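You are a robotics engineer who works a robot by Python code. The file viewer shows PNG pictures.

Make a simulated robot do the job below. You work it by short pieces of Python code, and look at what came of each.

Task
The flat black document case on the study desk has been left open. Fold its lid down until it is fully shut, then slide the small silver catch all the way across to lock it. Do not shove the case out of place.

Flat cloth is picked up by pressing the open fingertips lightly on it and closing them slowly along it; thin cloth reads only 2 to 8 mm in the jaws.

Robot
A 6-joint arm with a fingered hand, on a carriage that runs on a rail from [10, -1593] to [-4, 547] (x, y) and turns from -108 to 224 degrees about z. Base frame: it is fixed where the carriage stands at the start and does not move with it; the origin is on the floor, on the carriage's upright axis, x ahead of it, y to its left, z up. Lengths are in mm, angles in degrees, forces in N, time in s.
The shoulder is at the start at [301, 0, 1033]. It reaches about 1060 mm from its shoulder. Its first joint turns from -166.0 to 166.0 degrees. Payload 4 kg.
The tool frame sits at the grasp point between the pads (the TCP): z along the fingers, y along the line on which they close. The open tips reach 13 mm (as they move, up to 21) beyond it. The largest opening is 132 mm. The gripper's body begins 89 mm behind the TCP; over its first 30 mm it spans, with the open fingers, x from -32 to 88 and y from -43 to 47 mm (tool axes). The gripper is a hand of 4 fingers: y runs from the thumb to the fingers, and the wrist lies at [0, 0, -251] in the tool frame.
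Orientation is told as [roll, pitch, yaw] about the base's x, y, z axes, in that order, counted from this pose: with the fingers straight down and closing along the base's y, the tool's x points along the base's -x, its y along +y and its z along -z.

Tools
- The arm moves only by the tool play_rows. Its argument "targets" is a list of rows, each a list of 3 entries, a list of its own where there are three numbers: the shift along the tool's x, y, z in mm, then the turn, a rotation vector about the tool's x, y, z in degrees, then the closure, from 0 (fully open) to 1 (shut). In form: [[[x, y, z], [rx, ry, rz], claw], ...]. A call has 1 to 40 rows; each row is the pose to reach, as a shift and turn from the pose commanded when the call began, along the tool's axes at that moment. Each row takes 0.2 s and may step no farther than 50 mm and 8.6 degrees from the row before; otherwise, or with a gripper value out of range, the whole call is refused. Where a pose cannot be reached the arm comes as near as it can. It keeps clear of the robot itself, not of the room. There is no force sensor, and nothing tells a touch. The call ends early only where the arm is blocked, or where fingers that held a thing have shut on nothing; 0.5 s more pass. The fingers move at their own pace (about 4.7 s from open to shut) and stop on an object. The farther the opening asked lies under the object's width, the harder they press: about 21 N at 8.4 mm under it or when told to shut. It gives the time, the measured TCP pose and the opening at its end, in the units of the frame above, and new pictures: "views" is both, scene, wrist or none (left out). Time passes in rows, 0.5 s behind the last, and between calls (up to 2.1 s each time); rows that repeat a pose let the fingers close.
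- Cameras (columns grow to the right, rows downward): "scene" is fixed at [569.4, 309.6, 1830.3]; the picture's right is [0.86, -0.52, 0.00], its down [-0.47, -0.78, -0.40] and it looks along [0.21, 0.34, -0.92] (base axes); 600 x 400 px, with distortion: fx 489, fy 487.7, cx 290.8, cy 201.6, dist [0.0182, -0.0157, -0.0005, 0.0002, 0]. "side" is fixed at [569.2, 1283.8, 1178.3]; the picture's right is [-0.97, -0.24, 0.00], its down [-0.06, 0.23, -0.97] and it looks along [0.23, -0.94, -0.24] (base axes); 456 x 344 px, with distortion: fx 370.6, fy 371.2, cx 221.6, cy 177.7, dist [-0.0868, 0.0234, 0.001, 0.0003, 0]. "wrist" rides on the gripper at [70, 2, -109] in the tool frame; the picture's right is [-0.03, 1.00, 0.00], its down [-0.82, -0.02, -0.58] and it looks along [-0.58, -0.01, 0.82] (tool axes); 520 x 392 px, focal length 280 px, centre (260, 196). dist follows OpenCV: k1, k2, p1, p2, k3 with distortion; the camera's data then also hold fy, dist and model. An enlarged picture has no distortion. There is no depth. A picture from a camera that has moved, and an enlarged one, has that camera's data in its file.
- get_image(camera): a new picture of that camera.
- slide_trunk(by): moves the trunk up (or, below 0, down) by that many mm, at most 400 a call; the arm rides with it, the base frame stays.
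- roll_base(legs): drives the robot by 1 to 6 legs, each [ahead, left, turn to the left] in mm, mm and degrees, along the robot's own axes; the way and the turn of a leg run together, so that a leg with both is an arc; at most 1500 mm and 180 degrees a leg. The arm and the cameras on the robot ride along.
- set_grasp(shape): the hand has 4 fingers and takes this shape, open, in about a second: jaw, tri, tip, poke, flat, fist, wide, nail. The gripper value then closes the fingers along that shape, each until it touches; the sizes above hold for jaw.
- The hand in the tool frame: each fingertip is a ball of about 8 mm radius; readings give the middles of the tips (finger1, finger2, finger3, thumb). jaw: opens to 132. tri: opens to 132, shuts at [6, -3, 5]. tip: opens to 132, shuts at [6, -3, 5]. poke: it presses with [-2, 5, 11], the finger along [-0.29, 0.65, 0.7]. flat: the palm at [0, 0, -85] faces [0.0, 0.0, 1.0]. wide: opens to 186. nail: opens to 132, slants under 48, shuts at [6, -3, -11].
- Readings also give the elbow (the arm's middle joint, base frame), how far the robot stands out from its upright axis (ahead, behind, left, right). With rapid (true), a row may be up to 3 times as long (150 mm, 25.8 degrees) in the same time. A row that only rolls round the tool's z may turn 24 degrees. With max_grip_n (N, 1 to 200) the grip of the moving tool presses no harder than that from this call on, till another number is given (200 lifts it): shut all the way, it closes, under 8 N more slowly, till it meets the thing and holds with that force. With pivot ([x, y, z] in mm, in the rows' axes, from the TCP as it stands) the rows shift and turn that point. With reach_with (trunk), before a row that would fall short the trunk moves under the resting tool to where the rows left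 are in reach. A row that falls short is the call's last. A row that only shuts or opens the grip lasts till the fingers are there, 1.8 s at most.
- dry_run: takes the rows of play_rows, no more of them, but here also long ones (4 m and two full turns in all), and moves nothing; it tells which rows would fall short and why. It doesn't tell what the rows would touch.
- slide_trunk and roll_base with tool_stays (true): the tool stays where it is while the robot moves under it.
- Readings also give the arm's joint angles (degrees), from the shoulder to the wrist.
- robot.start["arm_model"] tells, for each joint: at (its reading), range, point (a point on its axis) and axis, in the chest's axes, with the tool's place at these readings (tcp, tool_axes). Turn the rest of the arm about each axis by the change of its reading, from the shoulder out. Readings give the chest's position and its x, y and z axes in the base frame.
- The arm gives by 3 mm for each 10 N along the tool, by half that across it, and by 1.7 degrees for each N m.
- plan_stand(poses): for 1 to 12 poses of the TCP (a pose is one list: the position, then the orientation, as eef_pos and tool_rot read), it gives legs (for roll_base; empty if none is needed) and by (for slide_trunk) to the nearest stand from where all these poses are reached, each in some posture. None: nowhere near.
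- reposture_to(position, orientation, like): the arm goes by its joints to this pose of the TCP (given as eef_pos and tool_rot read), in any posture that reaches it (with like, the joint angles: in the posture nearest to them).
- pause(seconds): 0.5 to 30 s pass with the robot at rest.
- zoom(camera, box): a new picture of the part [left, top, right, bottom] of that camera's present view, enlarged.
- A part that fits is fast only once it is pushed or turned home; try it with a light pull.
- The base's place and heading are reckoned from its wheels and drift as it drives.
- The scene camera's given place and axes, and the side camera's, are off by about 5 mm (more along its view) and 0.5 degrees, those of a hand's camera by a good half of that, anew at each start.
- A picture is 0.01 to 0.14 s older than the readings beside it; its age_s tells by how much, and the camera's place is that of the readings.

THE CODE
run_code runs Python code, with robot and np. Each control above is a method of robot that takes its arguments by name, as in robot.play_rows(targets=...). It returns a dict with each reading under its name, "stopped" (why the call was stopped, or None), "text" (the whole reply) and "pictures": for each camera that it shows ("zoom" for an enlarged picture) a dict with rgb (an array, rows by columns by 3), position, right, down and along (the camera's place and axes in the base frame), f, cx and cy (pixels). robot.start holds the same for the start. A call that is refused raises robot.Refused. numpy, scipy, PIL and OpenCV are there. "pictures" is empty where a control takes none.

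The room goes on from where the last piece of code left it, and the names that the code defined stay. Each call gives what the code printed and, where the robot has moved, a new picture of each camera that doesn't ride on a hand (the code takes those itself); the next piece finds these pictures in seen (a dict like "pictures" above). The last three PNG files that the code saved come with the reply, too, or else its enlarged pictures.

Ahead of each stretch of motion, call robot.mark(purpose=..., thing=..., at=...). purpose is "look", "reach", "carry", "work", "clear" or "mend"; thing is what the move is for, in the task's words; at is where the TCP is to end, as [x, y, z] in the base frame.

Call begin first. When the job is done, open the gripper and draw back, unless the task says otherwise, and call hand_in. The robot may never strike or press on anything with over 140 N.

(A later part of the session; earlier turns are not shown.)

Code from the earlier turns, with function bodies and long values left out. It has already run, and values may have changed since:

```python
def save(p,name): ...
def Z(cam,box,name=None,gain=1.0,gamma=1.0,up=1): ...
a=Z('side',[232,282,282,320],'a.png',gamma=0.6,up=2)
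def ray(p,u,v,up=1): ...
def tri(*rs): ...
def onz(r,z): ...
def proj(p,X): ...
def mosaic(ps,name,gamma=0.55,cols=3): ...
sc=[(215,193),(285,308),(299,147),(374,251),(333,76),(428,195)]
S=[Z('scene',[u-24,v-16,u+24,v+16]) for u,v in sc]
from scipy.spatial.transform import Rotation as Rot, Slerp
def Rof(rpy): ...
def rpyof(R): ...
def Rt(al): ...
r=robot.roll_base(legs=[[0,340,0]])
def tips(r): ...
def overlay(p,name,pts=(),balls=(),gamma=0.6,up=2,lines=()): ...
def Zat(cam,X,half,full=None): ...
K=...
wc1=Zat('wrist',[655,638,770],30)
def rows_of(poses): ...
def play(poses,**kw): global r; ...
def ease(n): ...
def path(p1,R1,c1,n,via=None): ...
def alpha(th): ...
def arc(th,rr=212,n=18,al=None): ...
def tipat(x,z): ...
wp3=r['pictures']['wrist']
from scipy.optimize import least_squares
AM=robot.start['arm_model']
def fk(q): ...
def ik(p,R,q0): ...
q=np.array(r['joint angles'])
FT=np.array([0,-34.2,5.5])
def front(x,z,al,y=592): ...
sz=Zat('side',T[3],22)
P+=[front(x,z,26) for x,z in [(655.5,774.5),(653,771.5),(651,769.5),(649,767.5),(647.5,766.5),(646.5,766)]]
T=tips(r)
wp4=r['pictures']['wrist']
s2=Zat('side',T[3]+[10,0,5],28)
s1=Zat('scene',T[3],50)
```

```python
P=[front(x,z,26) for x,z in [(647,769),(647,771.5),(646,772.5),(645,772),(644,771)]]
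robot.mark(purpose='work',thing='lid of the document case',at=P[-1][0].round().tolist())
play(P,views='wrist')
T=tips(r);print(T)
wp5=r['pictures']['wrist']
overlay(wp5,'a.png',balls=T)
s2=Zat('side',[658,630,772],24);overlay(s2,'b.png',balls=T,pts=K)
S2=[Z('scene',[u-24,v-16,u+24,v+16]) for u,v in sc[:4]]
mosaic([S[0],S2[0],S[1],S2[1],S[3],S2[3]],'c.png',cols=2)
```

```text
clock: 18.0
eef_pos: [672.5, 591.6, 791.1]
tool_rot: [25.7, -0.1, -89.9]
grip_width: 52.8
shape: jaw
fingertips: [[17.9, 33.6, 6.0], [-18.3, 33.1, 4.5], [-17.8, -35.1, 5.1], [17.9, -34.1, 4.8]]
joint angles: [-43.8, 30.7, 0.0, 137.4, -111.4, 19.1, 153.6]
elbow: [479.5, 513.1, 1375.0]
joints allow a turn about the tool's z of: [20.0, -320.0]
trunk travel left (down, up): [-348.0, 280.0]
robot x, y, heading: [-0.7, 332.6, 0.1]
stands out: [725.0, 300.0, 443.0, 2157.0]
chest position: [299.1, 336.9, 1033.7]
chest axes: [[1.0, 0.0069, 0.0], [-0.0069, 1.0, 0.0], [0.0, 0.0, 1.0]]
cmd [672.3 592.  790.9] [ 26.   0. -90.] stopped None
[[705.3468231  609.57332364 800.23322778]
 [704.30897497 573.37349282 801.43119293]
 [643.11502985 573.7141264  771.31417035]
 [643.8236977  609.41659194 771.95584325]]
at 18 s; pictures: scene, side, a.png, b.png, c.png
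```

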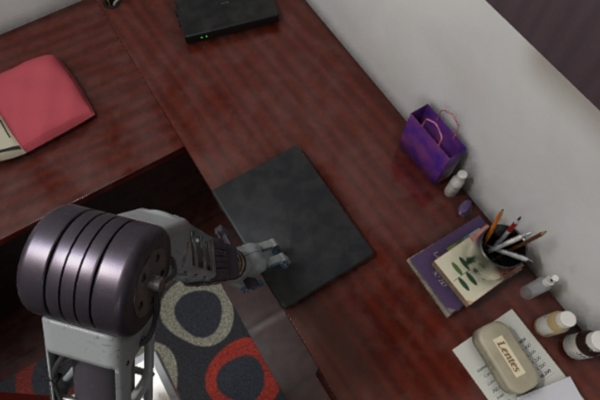

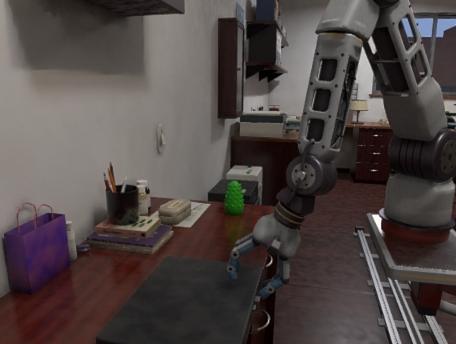

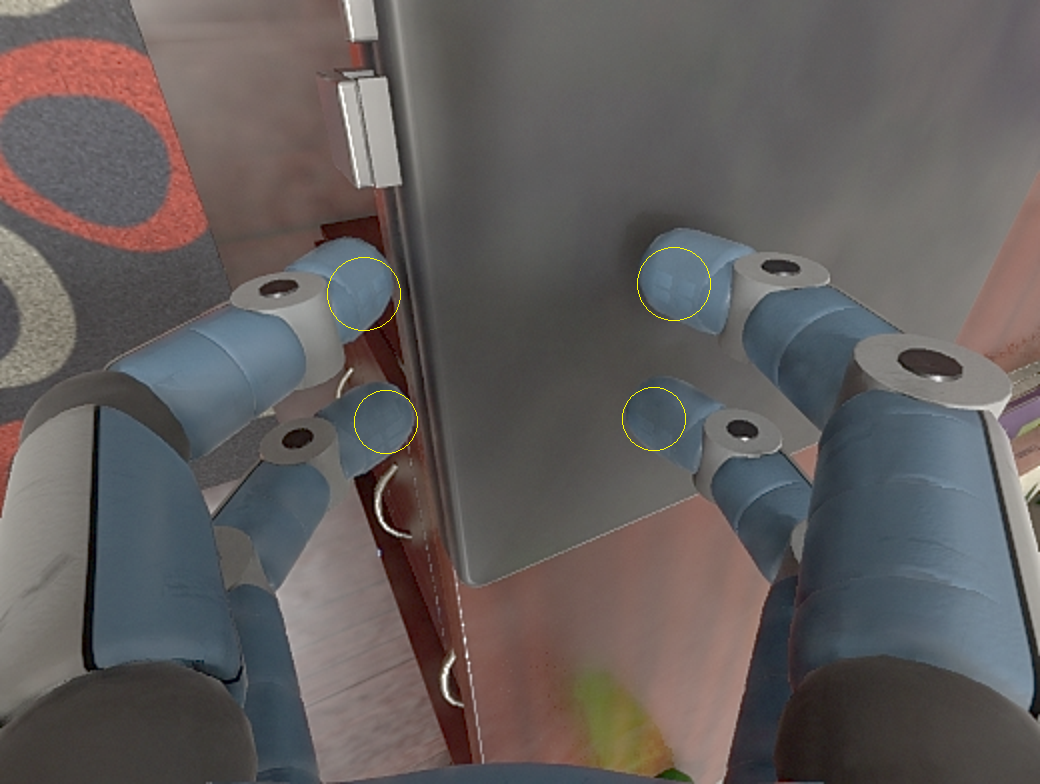

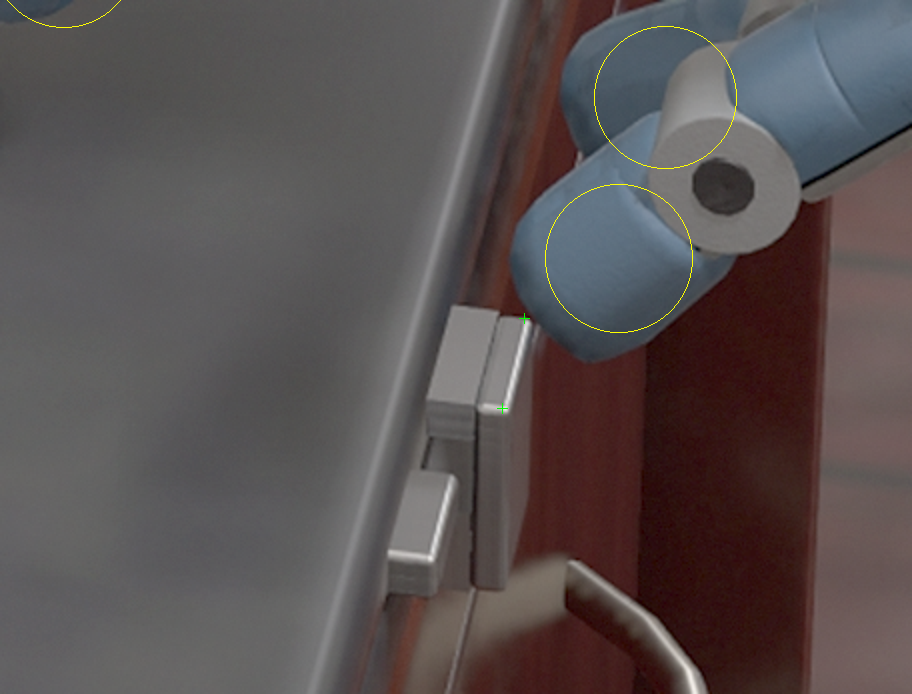

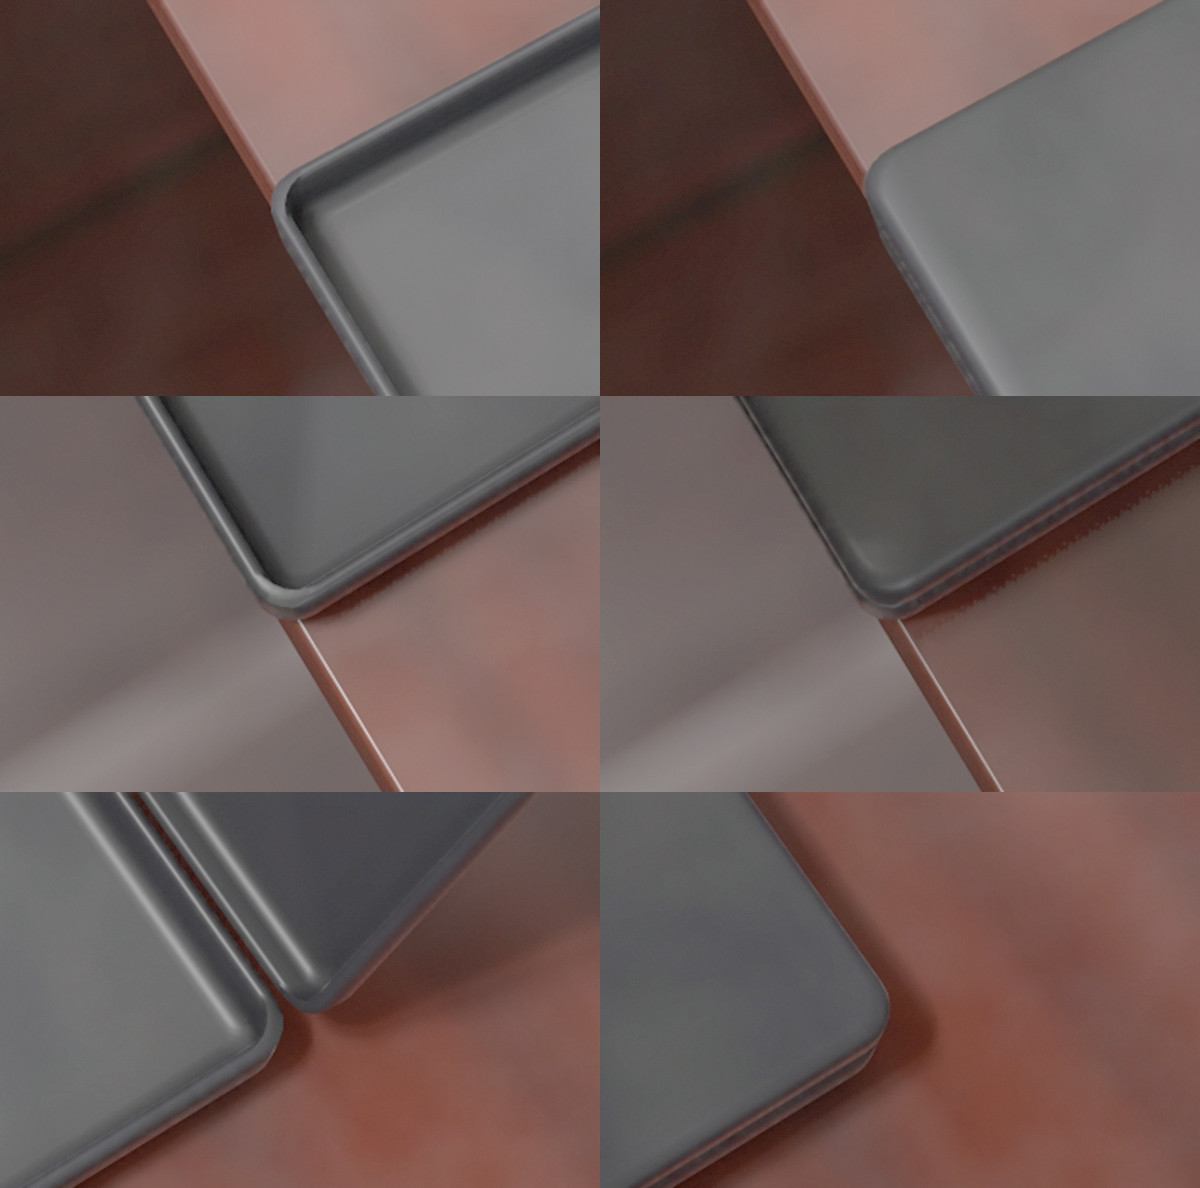

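```python
def ony(r_,y):
    o,d=r_;return (o+d*(y-o[1])/d[1]).round(1)
for n,uv,y in [('tab top',(433,559),670.2),('tab bot',(433,595),670.2),('tab root',(387,590),670.2),('lip top',(427,401),647.4),('lip under',(428,436),647.4),('catch bottom outer',(503,589),647.4),('catch top outer',(508,410),647.4),('thumb inner',(511,262),610),('thumb low',(590,362),610),('f3 inner',(560,85),574)]:
    print(n,ony(ray(s2,*uv,2),y))
print('slot bottom',ony(ray(a,402,446,2),647.4),'slot top',ony(ray(a,412,375,2),647.4))
wq=Z('wrist',[120,0,260,180],'a.png',gamma=0.6,up=2)
Z('side',[90,285,270,344],'b.png',gamma=0.5,up=2.5)
sq=Z('scene',[275,240,385,315],'c.png',gamma=0.5,up=2)
```

```text
tab top [654.7 670.2 772.4]
tab bot [654.6 670.2 768.4]
tab root [659.3 670.2 768.2]
lip top [658.9 647.4 775.6]
lip under [658.7 647.4 771.6]
catch bottom outer [650.5 647.4 755. ]
catch top outer [650.5 647.4 775.8]
thumb inner [655.4 610.  770.2]
thumb low [646.5 610.  759.3]
f3 inner [655.  574.  771.4]
slot bottom [659.5 647.4 762.8] slot top [658.6 647.4 771.7]
at 18 s; pictures: a.png, b.png, c.png
```

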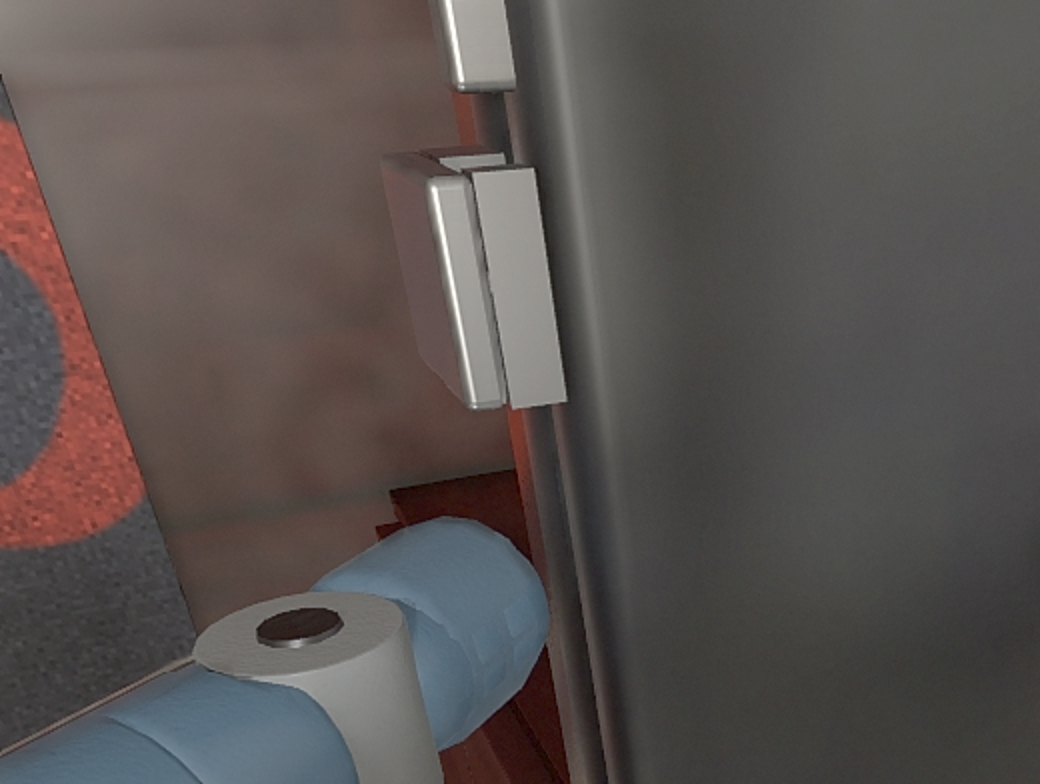

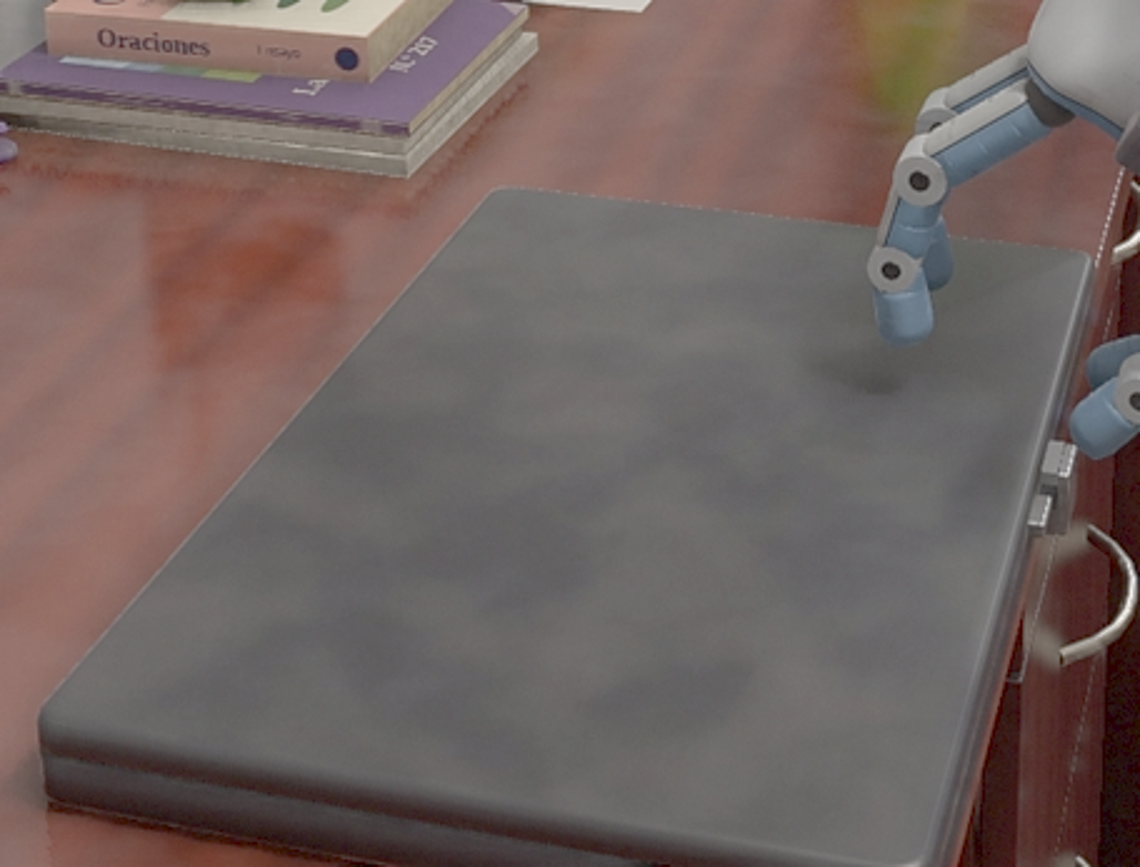

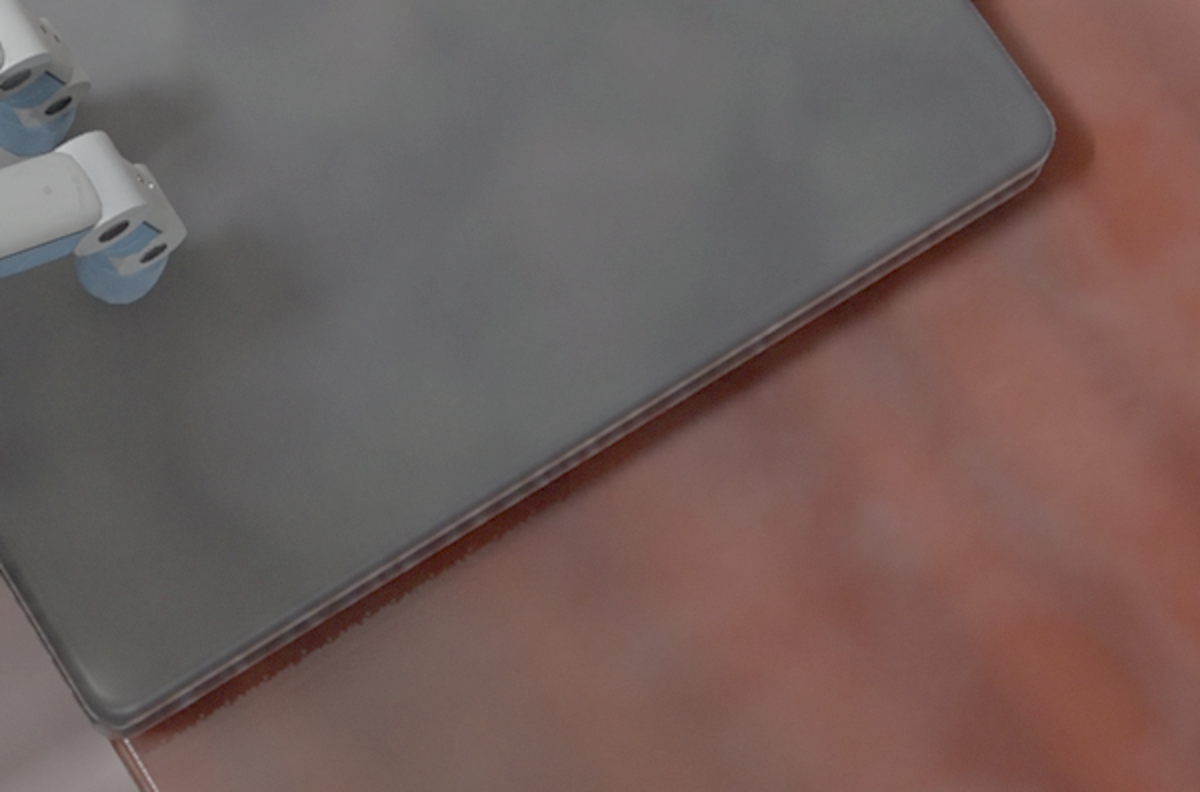

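```python
for z in (772,774,776):
    print(z,'catch +y in',onz(ray(wq,534,168,2),z),'-y in',onz(ray(wq,567,402,2),z),'+y out',onz(ray(wq,428,180,2),z),'tab -y',onz(ray(wq,485,91,2),z-4.7))
wt=Z('wrist',[150,0,220,52],'a.png',gamma=0.6,up=2)
st=Zat('side',[656,655,769],12);overlay(st,'b.png')
sc2=Zat('scene',[656,665,769],20);overlay(sc2,'c.png',up=1.6)
```

```text
772 catch +y in [655.4 650.  772. ] -y in [655.5 630.9 772. ] +y out [646.5 649.7 772. ] tab -y [653.4 655.4 767.3]
774 catch +y in [654.9 650.2 774. ] -y in [655.  631.4 774. ] +y out [646.2 649.9 774. ] tab -y [652.9 655.5 769.3]
776 catch +y in [654.4 650.4 776. ] -y in [654.5 632.  776. ] +y out [645.9 650.2 776. ] tab -y [652.5 655.6 771.3]
at 18 s; pictures: a.png, b.png, c.png
```

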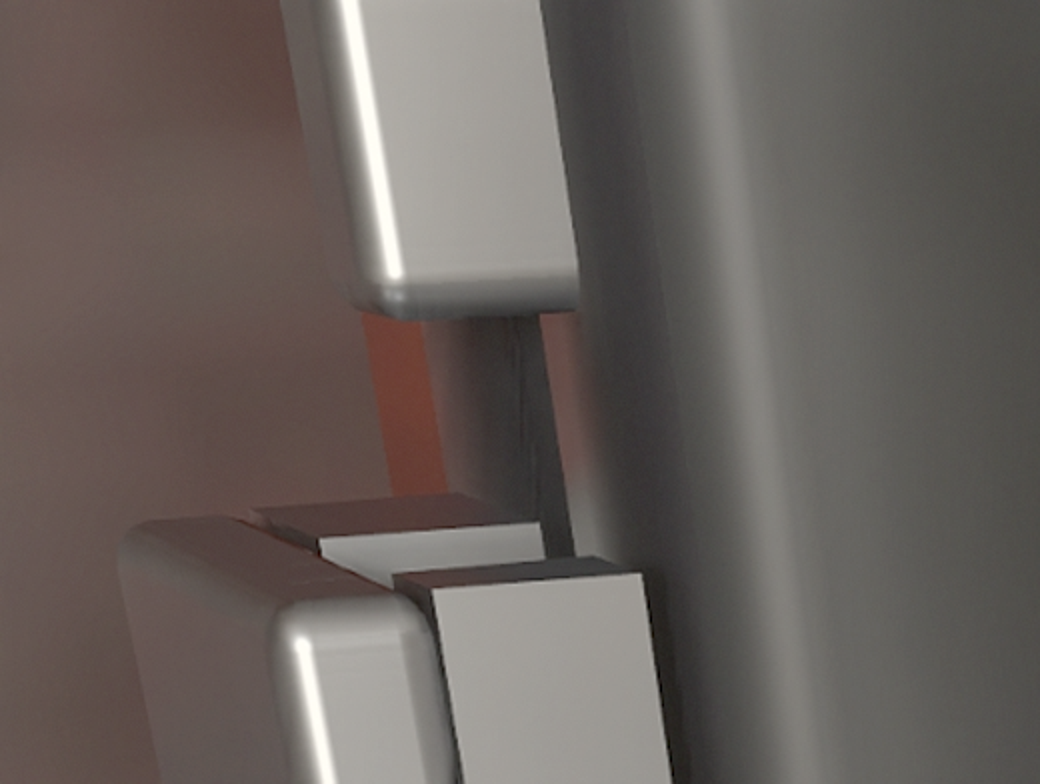

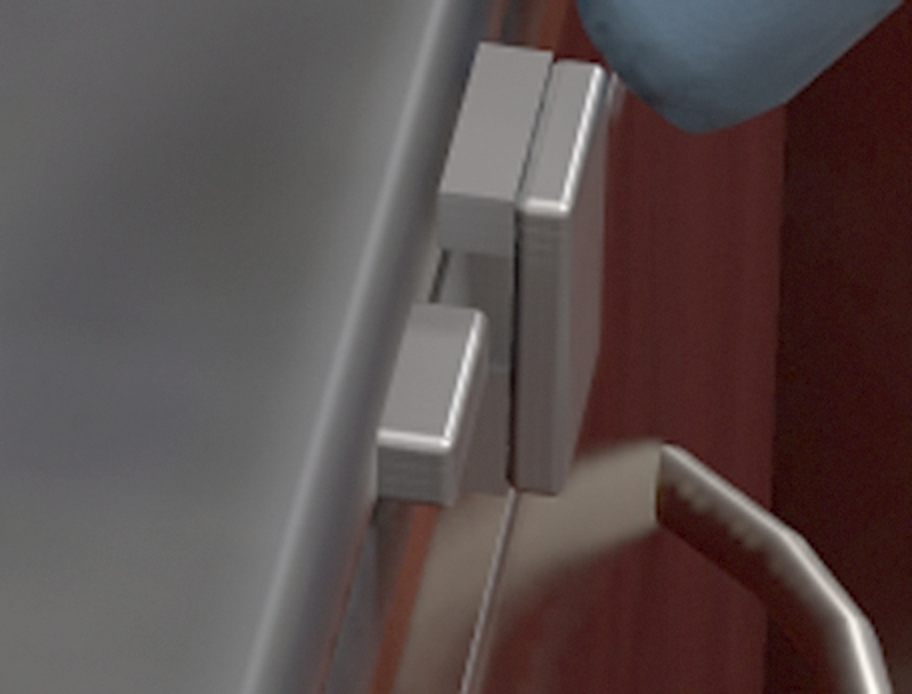

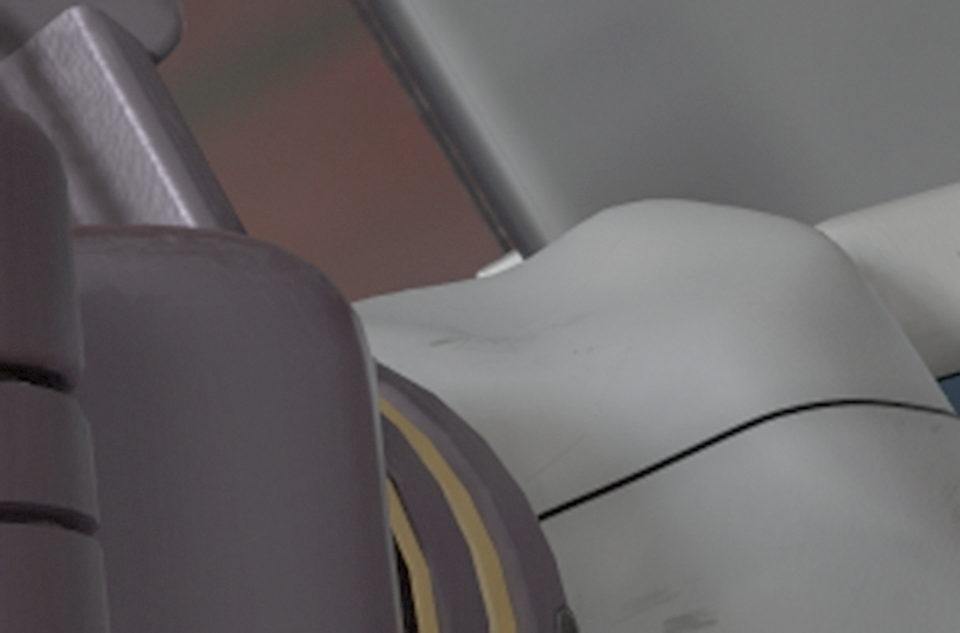

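```python
P=[front(x,z,26,y) for x,y,z in [(645.5,594,769.5),(647,597,768.3),(647.3,600,768),(647.3,603,768),(647.3,606,768),(647.3,609,768),(647.3,612,768),(647.3,614,768)]]
robot.mark(purpose='work',thing='silver catch',at=P[-1][0].round().tolist())
play(P,views='wrist')
T=tips(r);print(T)
wq=Z('wrist',[120,0,260,180],'a.png',gamma=0.6,up=2)
s3=Zat('side',[658,630,772],24);overlay(s3,'b.png',balls=T,pts=K)
S3=[Z('scene',[u-24,v-16,u+24,v+16]) for u,v in sc[:4]]
mosaic([S2[0],S3[0],S2[1],S3[1]],'c.png',cols=2)
```

```text
clock: 20.1
eef_pos: [674.5, 613.9, 788.1]
tool_rot: [25.7, -0.2, -89.9]
grip_width: 52.6
shape: jaw
fingertips: [[17.9, 33.6, 6.0], [-18.3, 33.1, 4.5], [-17.8, -33.9, 4.8], [17.9, -34.1, 4.8]]
joint angles: [-45.9, 32.1, 0.0, 134.5, -104.8, 19.1, 148.7]
elbow: [478.6, 524.4, 1370.3]
joints allow a turn about the tool's z of: [20.0, -320.0]
trunk travel left (down, up): [-348.0, 280.0]
robot x, y, heading: [-0.7, 332.6, 0.1]
stands out: [728.0, 300.0, 443.0, 2157.0]
chest position: [299.1, 336.8, 1033.7]
chest axes: [[1.0, 0.0068, 0.0], [-0.0068, 1.0, 0.0], [0.0, 0.0, 1.0]]
cmd [675.6 614.  787.9] [ 26.   0. -90.] stopped None
[[707.34679533 631.88923681 797.20194462]
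 [706.30894346 595.69155197 798.46308528]
 [646.06627851 595.9840411  769.13603684]
 [645.82375606 631.68315194 768.9246893 ]]
at 20 s; pictures: scene, side, a.png, b.png, c.png
```

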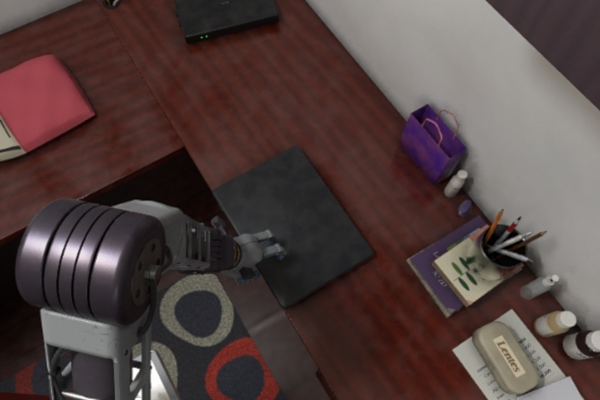

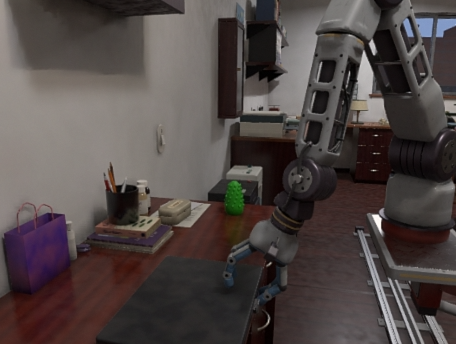

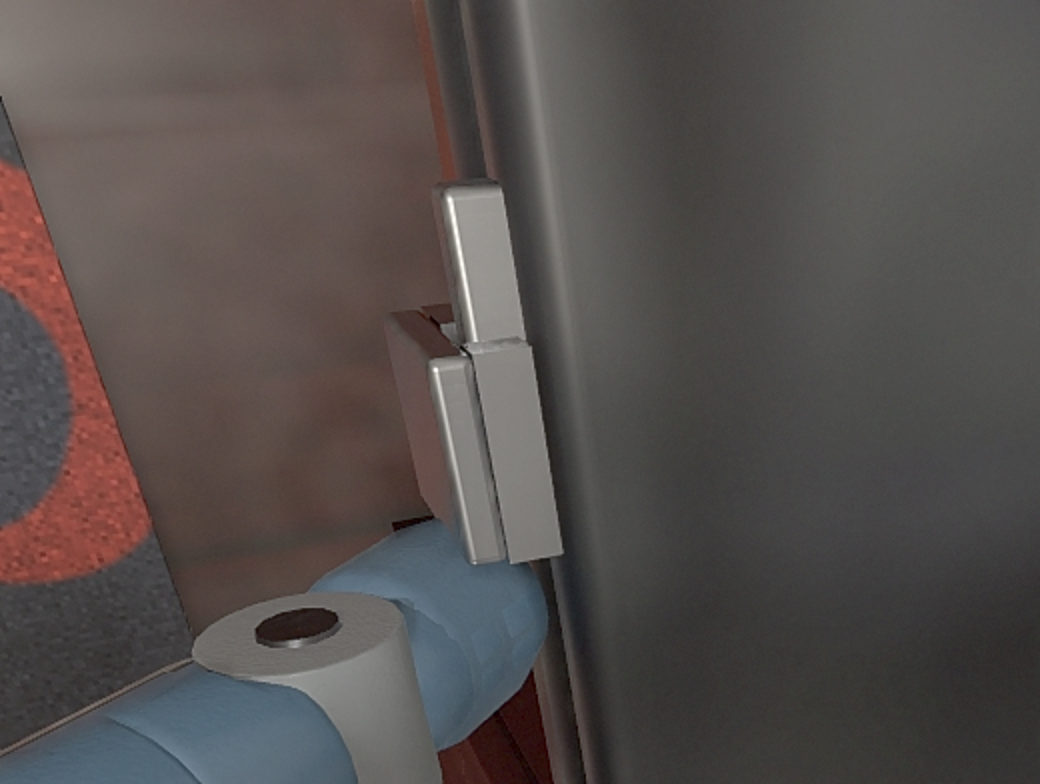

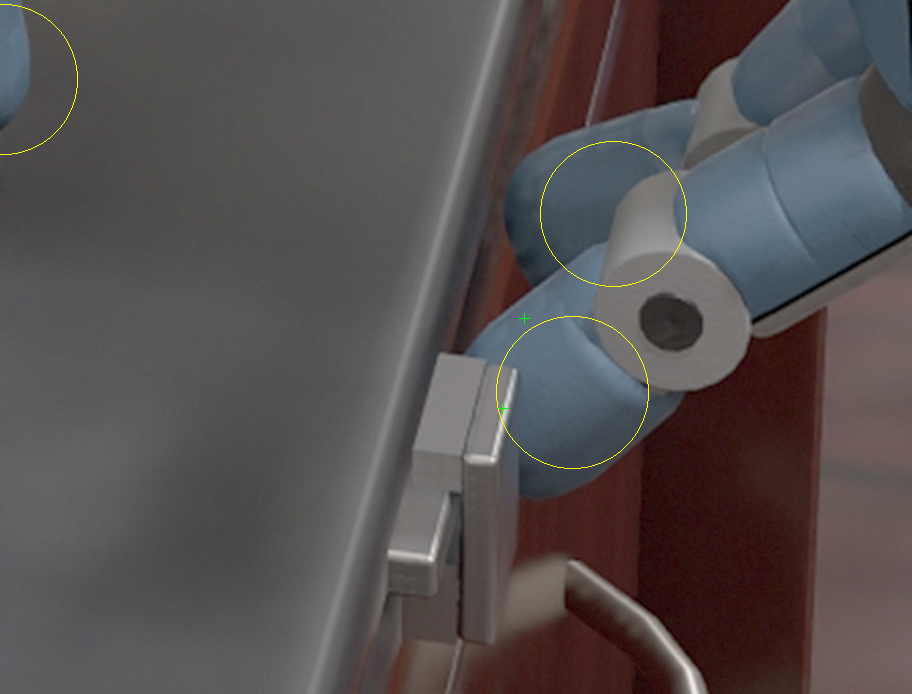

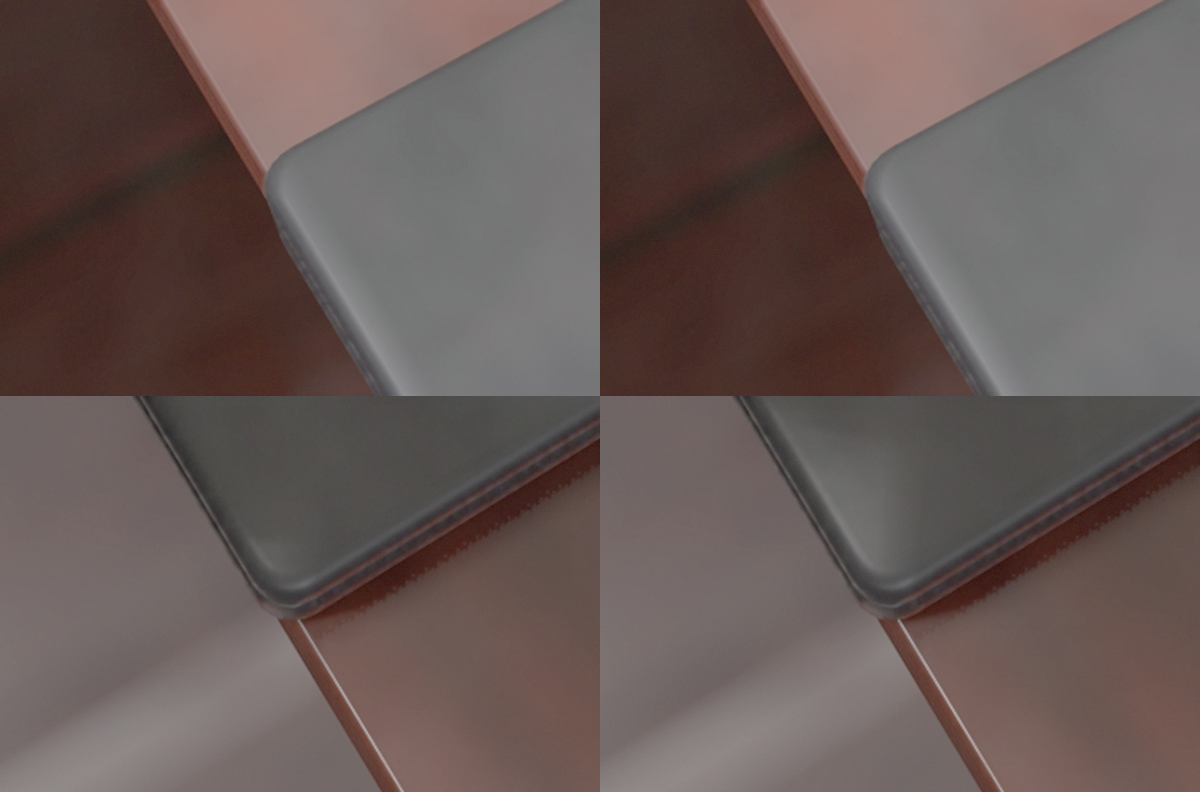

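```python
P=[front(647.6,768,26,y) for y in (617,620,623,625.5,627.3,628.7)]
robot.mark(purpose='work',thing='silver catch',at=P[-1][0].round().tolist())
play(P,views='wrist')
T=tips(r);print(T)
wq2=Z('wrist',[120,0,260,180],'a.png',gamma=0.6,up=2)
s4=Zat('side',[656,655,769],12);overlay(s4,'b.png',pts=K)
S4=[Z('scene',[u-24,v-16,u+24,v+16]) for u,v in sc[:4]]
mosaic([S2[0],S4[0],S2[1],S4[1]],'c.png',cols=2)
```

```text
clock: 21.5
eef_pos: [674.7, 628.3, 788.3]
tool_rot: [25.7, -0.2, -89.9]
grip_width: 52.6
shape: jaw
fingertips: [[17.9, 33.6, 6.0], [-18.3, 33.1, 4.5], [-17.8, -33.9, 4.8], [17.9, -34.1, 4.8]]
joint angles: [-47.3, 32.7, 0.0, 132.8, -99.9, 19.2, 144.9]
elbow: [478.9, 529.5, 1370.9]
joints allow a turn about the tool's z of: [30.0, -320.0]
trunk travel left (down, up): [-348.0, 280.0]
robot x, y, heading: [-0.7, 332.5, 0.1]
stands out: [728.0, 300.0, 443.0, 2157.0]
chest position: [299.1, 336.7, 1033.7]
chest axes: [[1.0, 0.0067, 0.0], [-0.0067, 1.0, 0.0001], [0.0, -0.0001, 1.0]]
cmd [675.9 628.7 787.9] [ 26.   0. -90.] stopped None
[[707.54679533 646.28923681 797.40194462]
 [706.50894346 610.09155197 798.66308528]
 [646.26627851 610.3840411  769.33603684]
 [646.02375606 646.08315194 769.1246893 ]]
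at 22 s; pictures: scene, side, a.png, b.png, c.png
```

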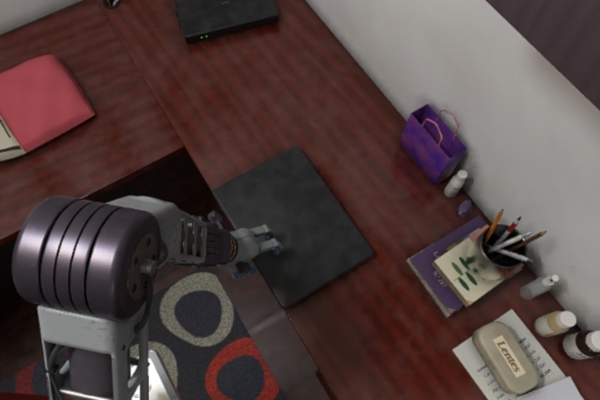

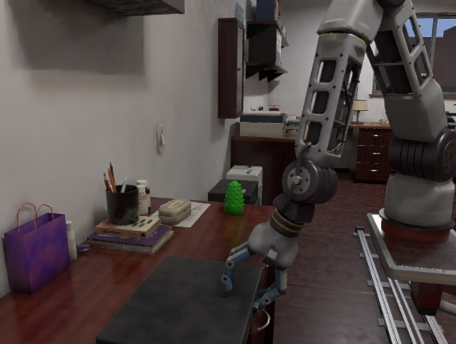

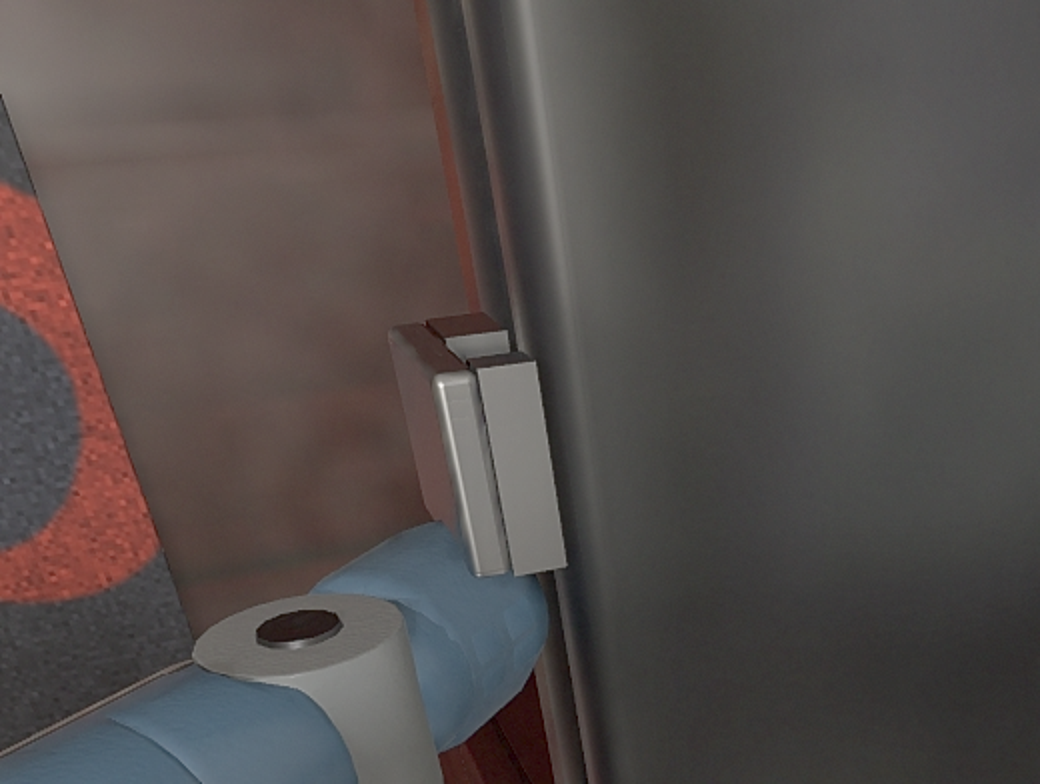

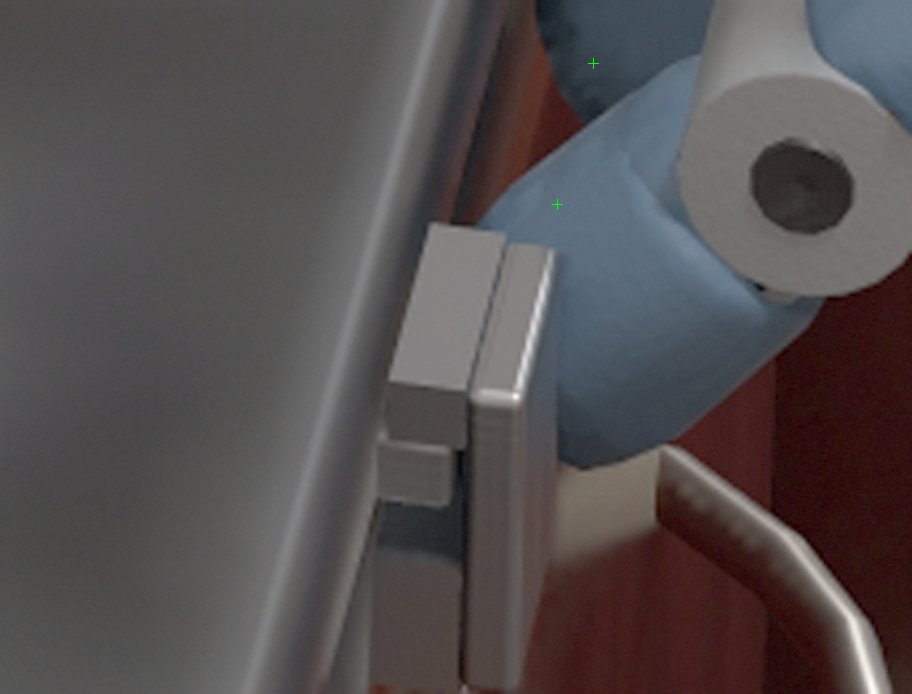

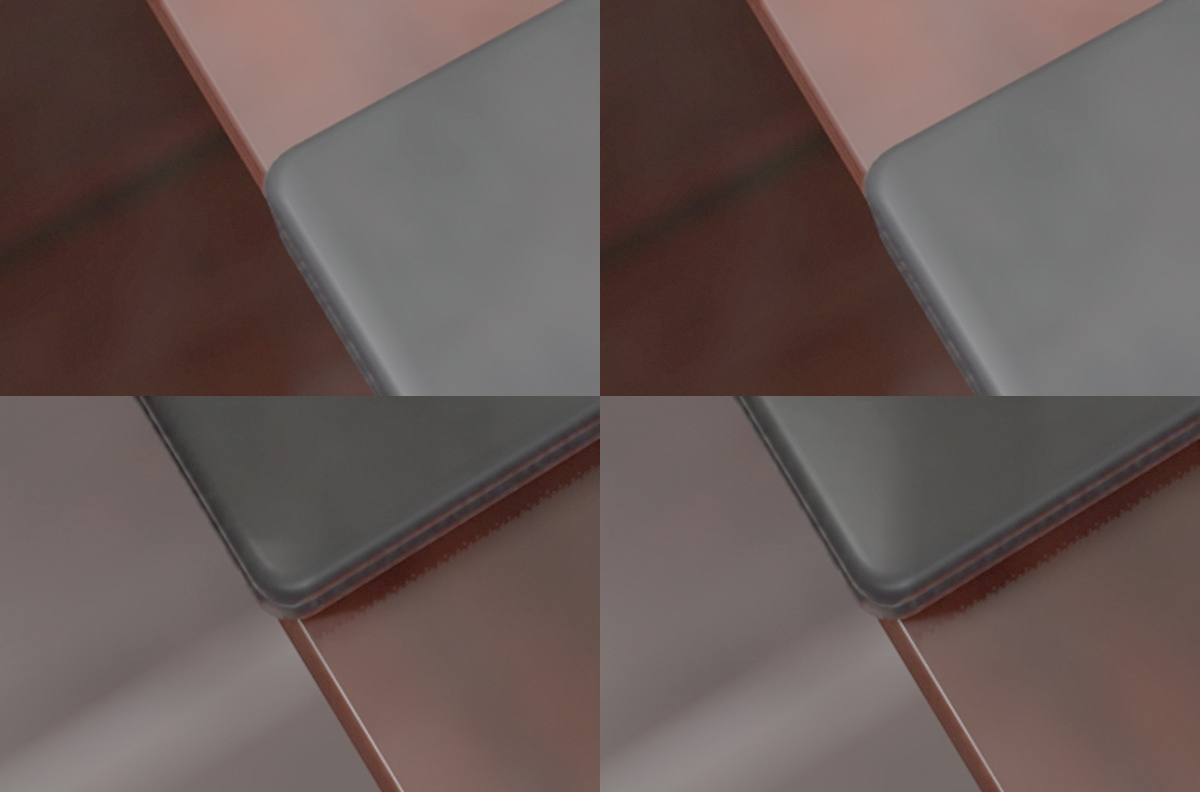

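```python
print('start',onz(ray(st,440,192,2),775.6),'mid',onz(ray(s3,413,450,2),775.6),'now',onz(ray(s4,389,381,2),775.6))
P=[front(647.6,768,26,y) for y in (629.5,630.2)]
robot.mark(purpose='work',thing='silver catch',at=P[-1][0].round().tolist())
play(P,views='wrist')
wq3=Z('wrist',[120,0,260,180],'a.png',gamma=0.6,up=2)
s5=Zat('side',[656,655,769],12);overlay(s5,'b.png',pts=K)
S5=[Z('scene',[u-24,v-16,u+24,v+16]) for u,v in sc[:4]]
mosaic([S2[0],S5[0],S2[1],S5[1]],'c.png',cols=2)
```

```text
start [658.9 647.3 775.6] mid [658.9 656.6 775.6] now [658.8 669.3 775.6]
clock: 22.2
eef_pos: [674.4, 629.1, 788.3]
tool_rot: [25.8, -0.4, -89.8]
grip_width: 52.8
shape: jaw
fingertips: [[17.9, 33.6, 6.0], [-18.3, 33.1, 4.5], [-17.8, -33.9, 4.8], [17.9, -34.1, 4.8]]
joint angles: [-47.4, 32.7, 0.0, 132.8, -99.7, 19.2, 144.8]
elbow: [476.4, 530.1, 1366.5]
joints allow a turn about the tool's z of: [30.0, -320.0]
trunk travel left (down, up): [-348.0, 280.0]
robot x, y, heading: [-0.7, 332.6, 0.1]
stands out: [728.0, 300.0, 443.0, 2157.0]
chest position: [299.1, 336.7, 1033.7]
chest axes: [[1.0, 0.0068, 0.0], [-0.0068, 1.0, 0.0001], [0.0, -0.0001, 1.0]]
cmd [675.9 630.2 787.9] [ 26.   0. -90.] stopped None
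at 22 s; pictures: scene, side, a.png, b.png, c.png
```

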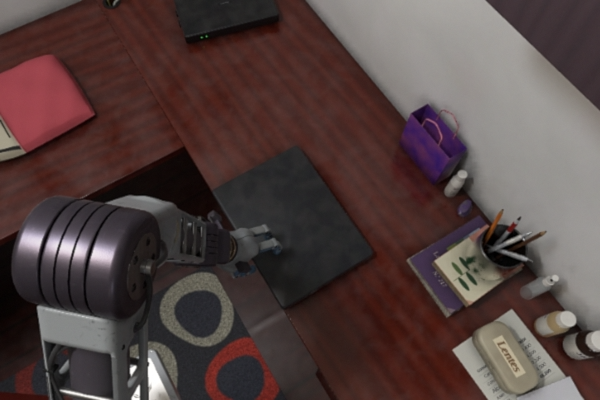

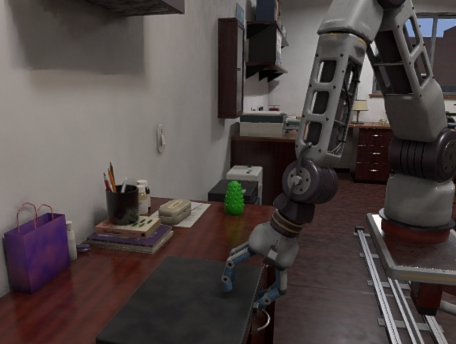

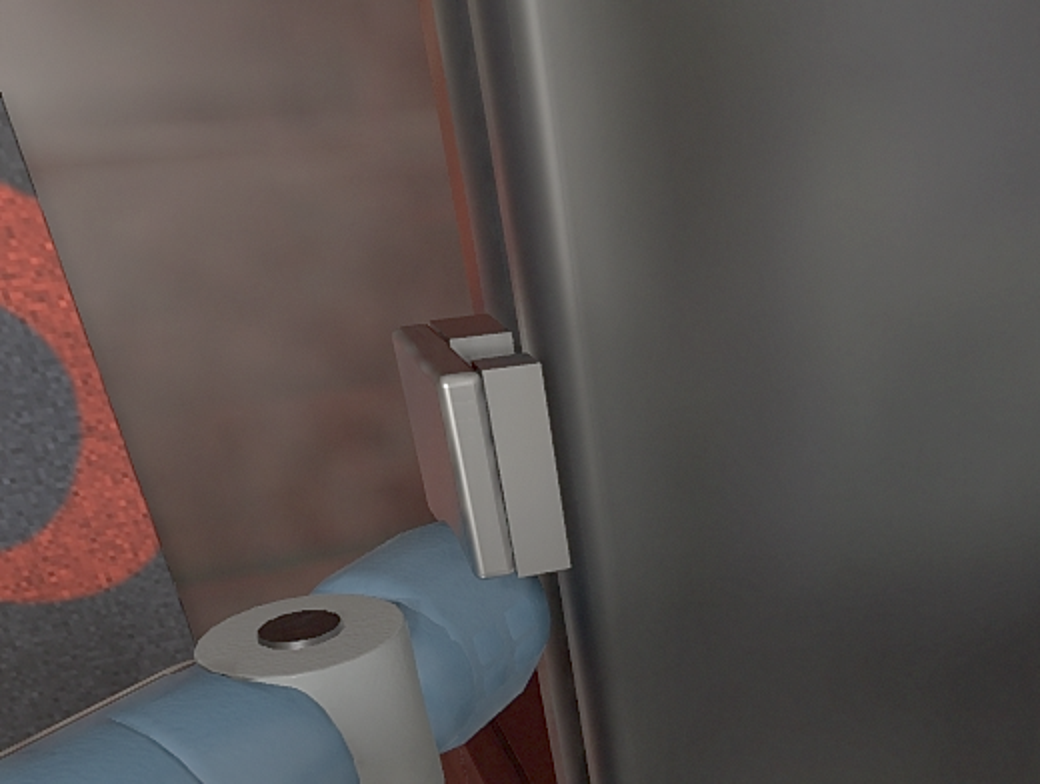

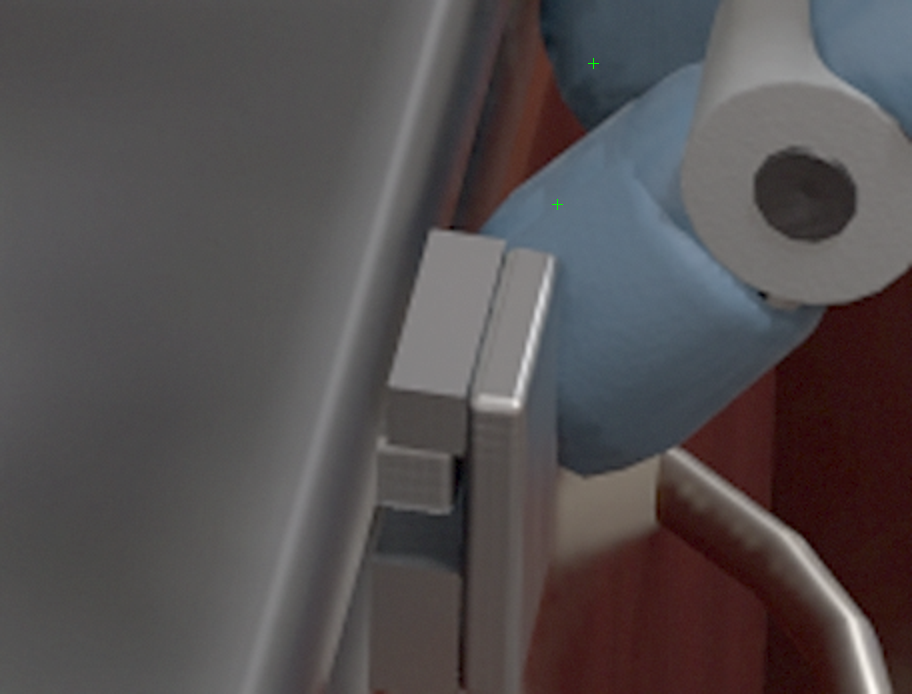

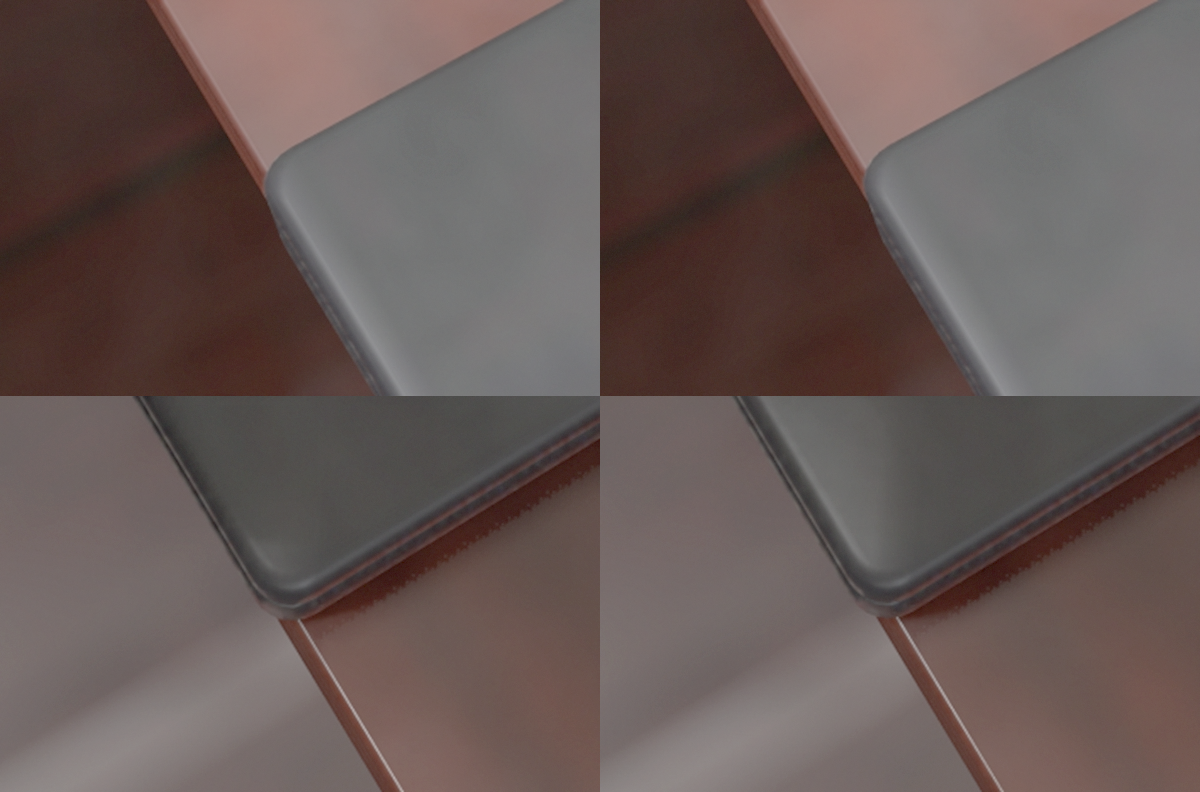

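```python
P=[front(647.2,768,26,626),front(644,771,26,622),front(639,786,26,619)]
for x,y,z in [(633,617,812),(627,615,843),(622,613,873),(618,612,898),(616,611,913),(615,611,920)]:
    p,R,_=front(x,z,26,y);P.append((p,R,0.0))
print(robot.dry_run(targets=rows_of(P))['text'])
q=np.array(r['joint angles'])
for p,R,_ in P: q=ik(p,R,q)
print(q.round())
robot.mark(purpose='clear',thing='document case',at=P[-1][0].round().tolist())
play(P,views='wrist')
wf=Zat('wrist',[655,662,770],45);overlay(wf,'a.png')
s6=Zat('side',[656,655,769],12);overlay(s6,'b.png')
Z('side',[0,160,290,344],'c.png',gamma=0.6,up=2)
```

```text
every row is in reach
fingertips at the last pose, as now bent (base frame): [[676.0, 629.0, 950.0], [676.0, 593.0, 951.0], [614.0, 593.0, 921.0], [614.0, 629.0, 921.0]]
[-49.   9.  -0. 135. -48.  27.  91.]
clock: 24.5
eef_pos: [642.9, 610.7, 940.0]
tool_rot: [25.8, -0.1, -89.8]
grip_width: 132.2
shape: jaw
fingertips: [[17.7, 73.7, 4.7], [-18.1, 74.1, 4.9], [-18.1, -73.7, 4.8], [18.5, -74.1, 6.0]]
joint angles: [-49.2, 9.0, 0.0, 134.6, -47.2, 26.9, 90.4]
elbow: [369.2, 418.3, 1443.0]
joints allow a turn about the tool's z of: [80.0, -260.0]
trunk travel left (down, up): [-348.0, 280.0]
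robot x, y, heading: [-0.7, 332.6, 0.1]
stands out: [727.0, 300.0, 443.0, 2157.0]
chest position: [299.1, 336.8, 1033.7]
chest axes: [[1.0, 0.0068, 0.0], [-0.0068, 1.0, 0.0], [0.0, 0.0, 1.0]]
cmd [643.3 611.  939.9] [ 26.   0. -90.] stopped None
at 24 s; pictures: scene, side, a.png, b.png, c.png
```

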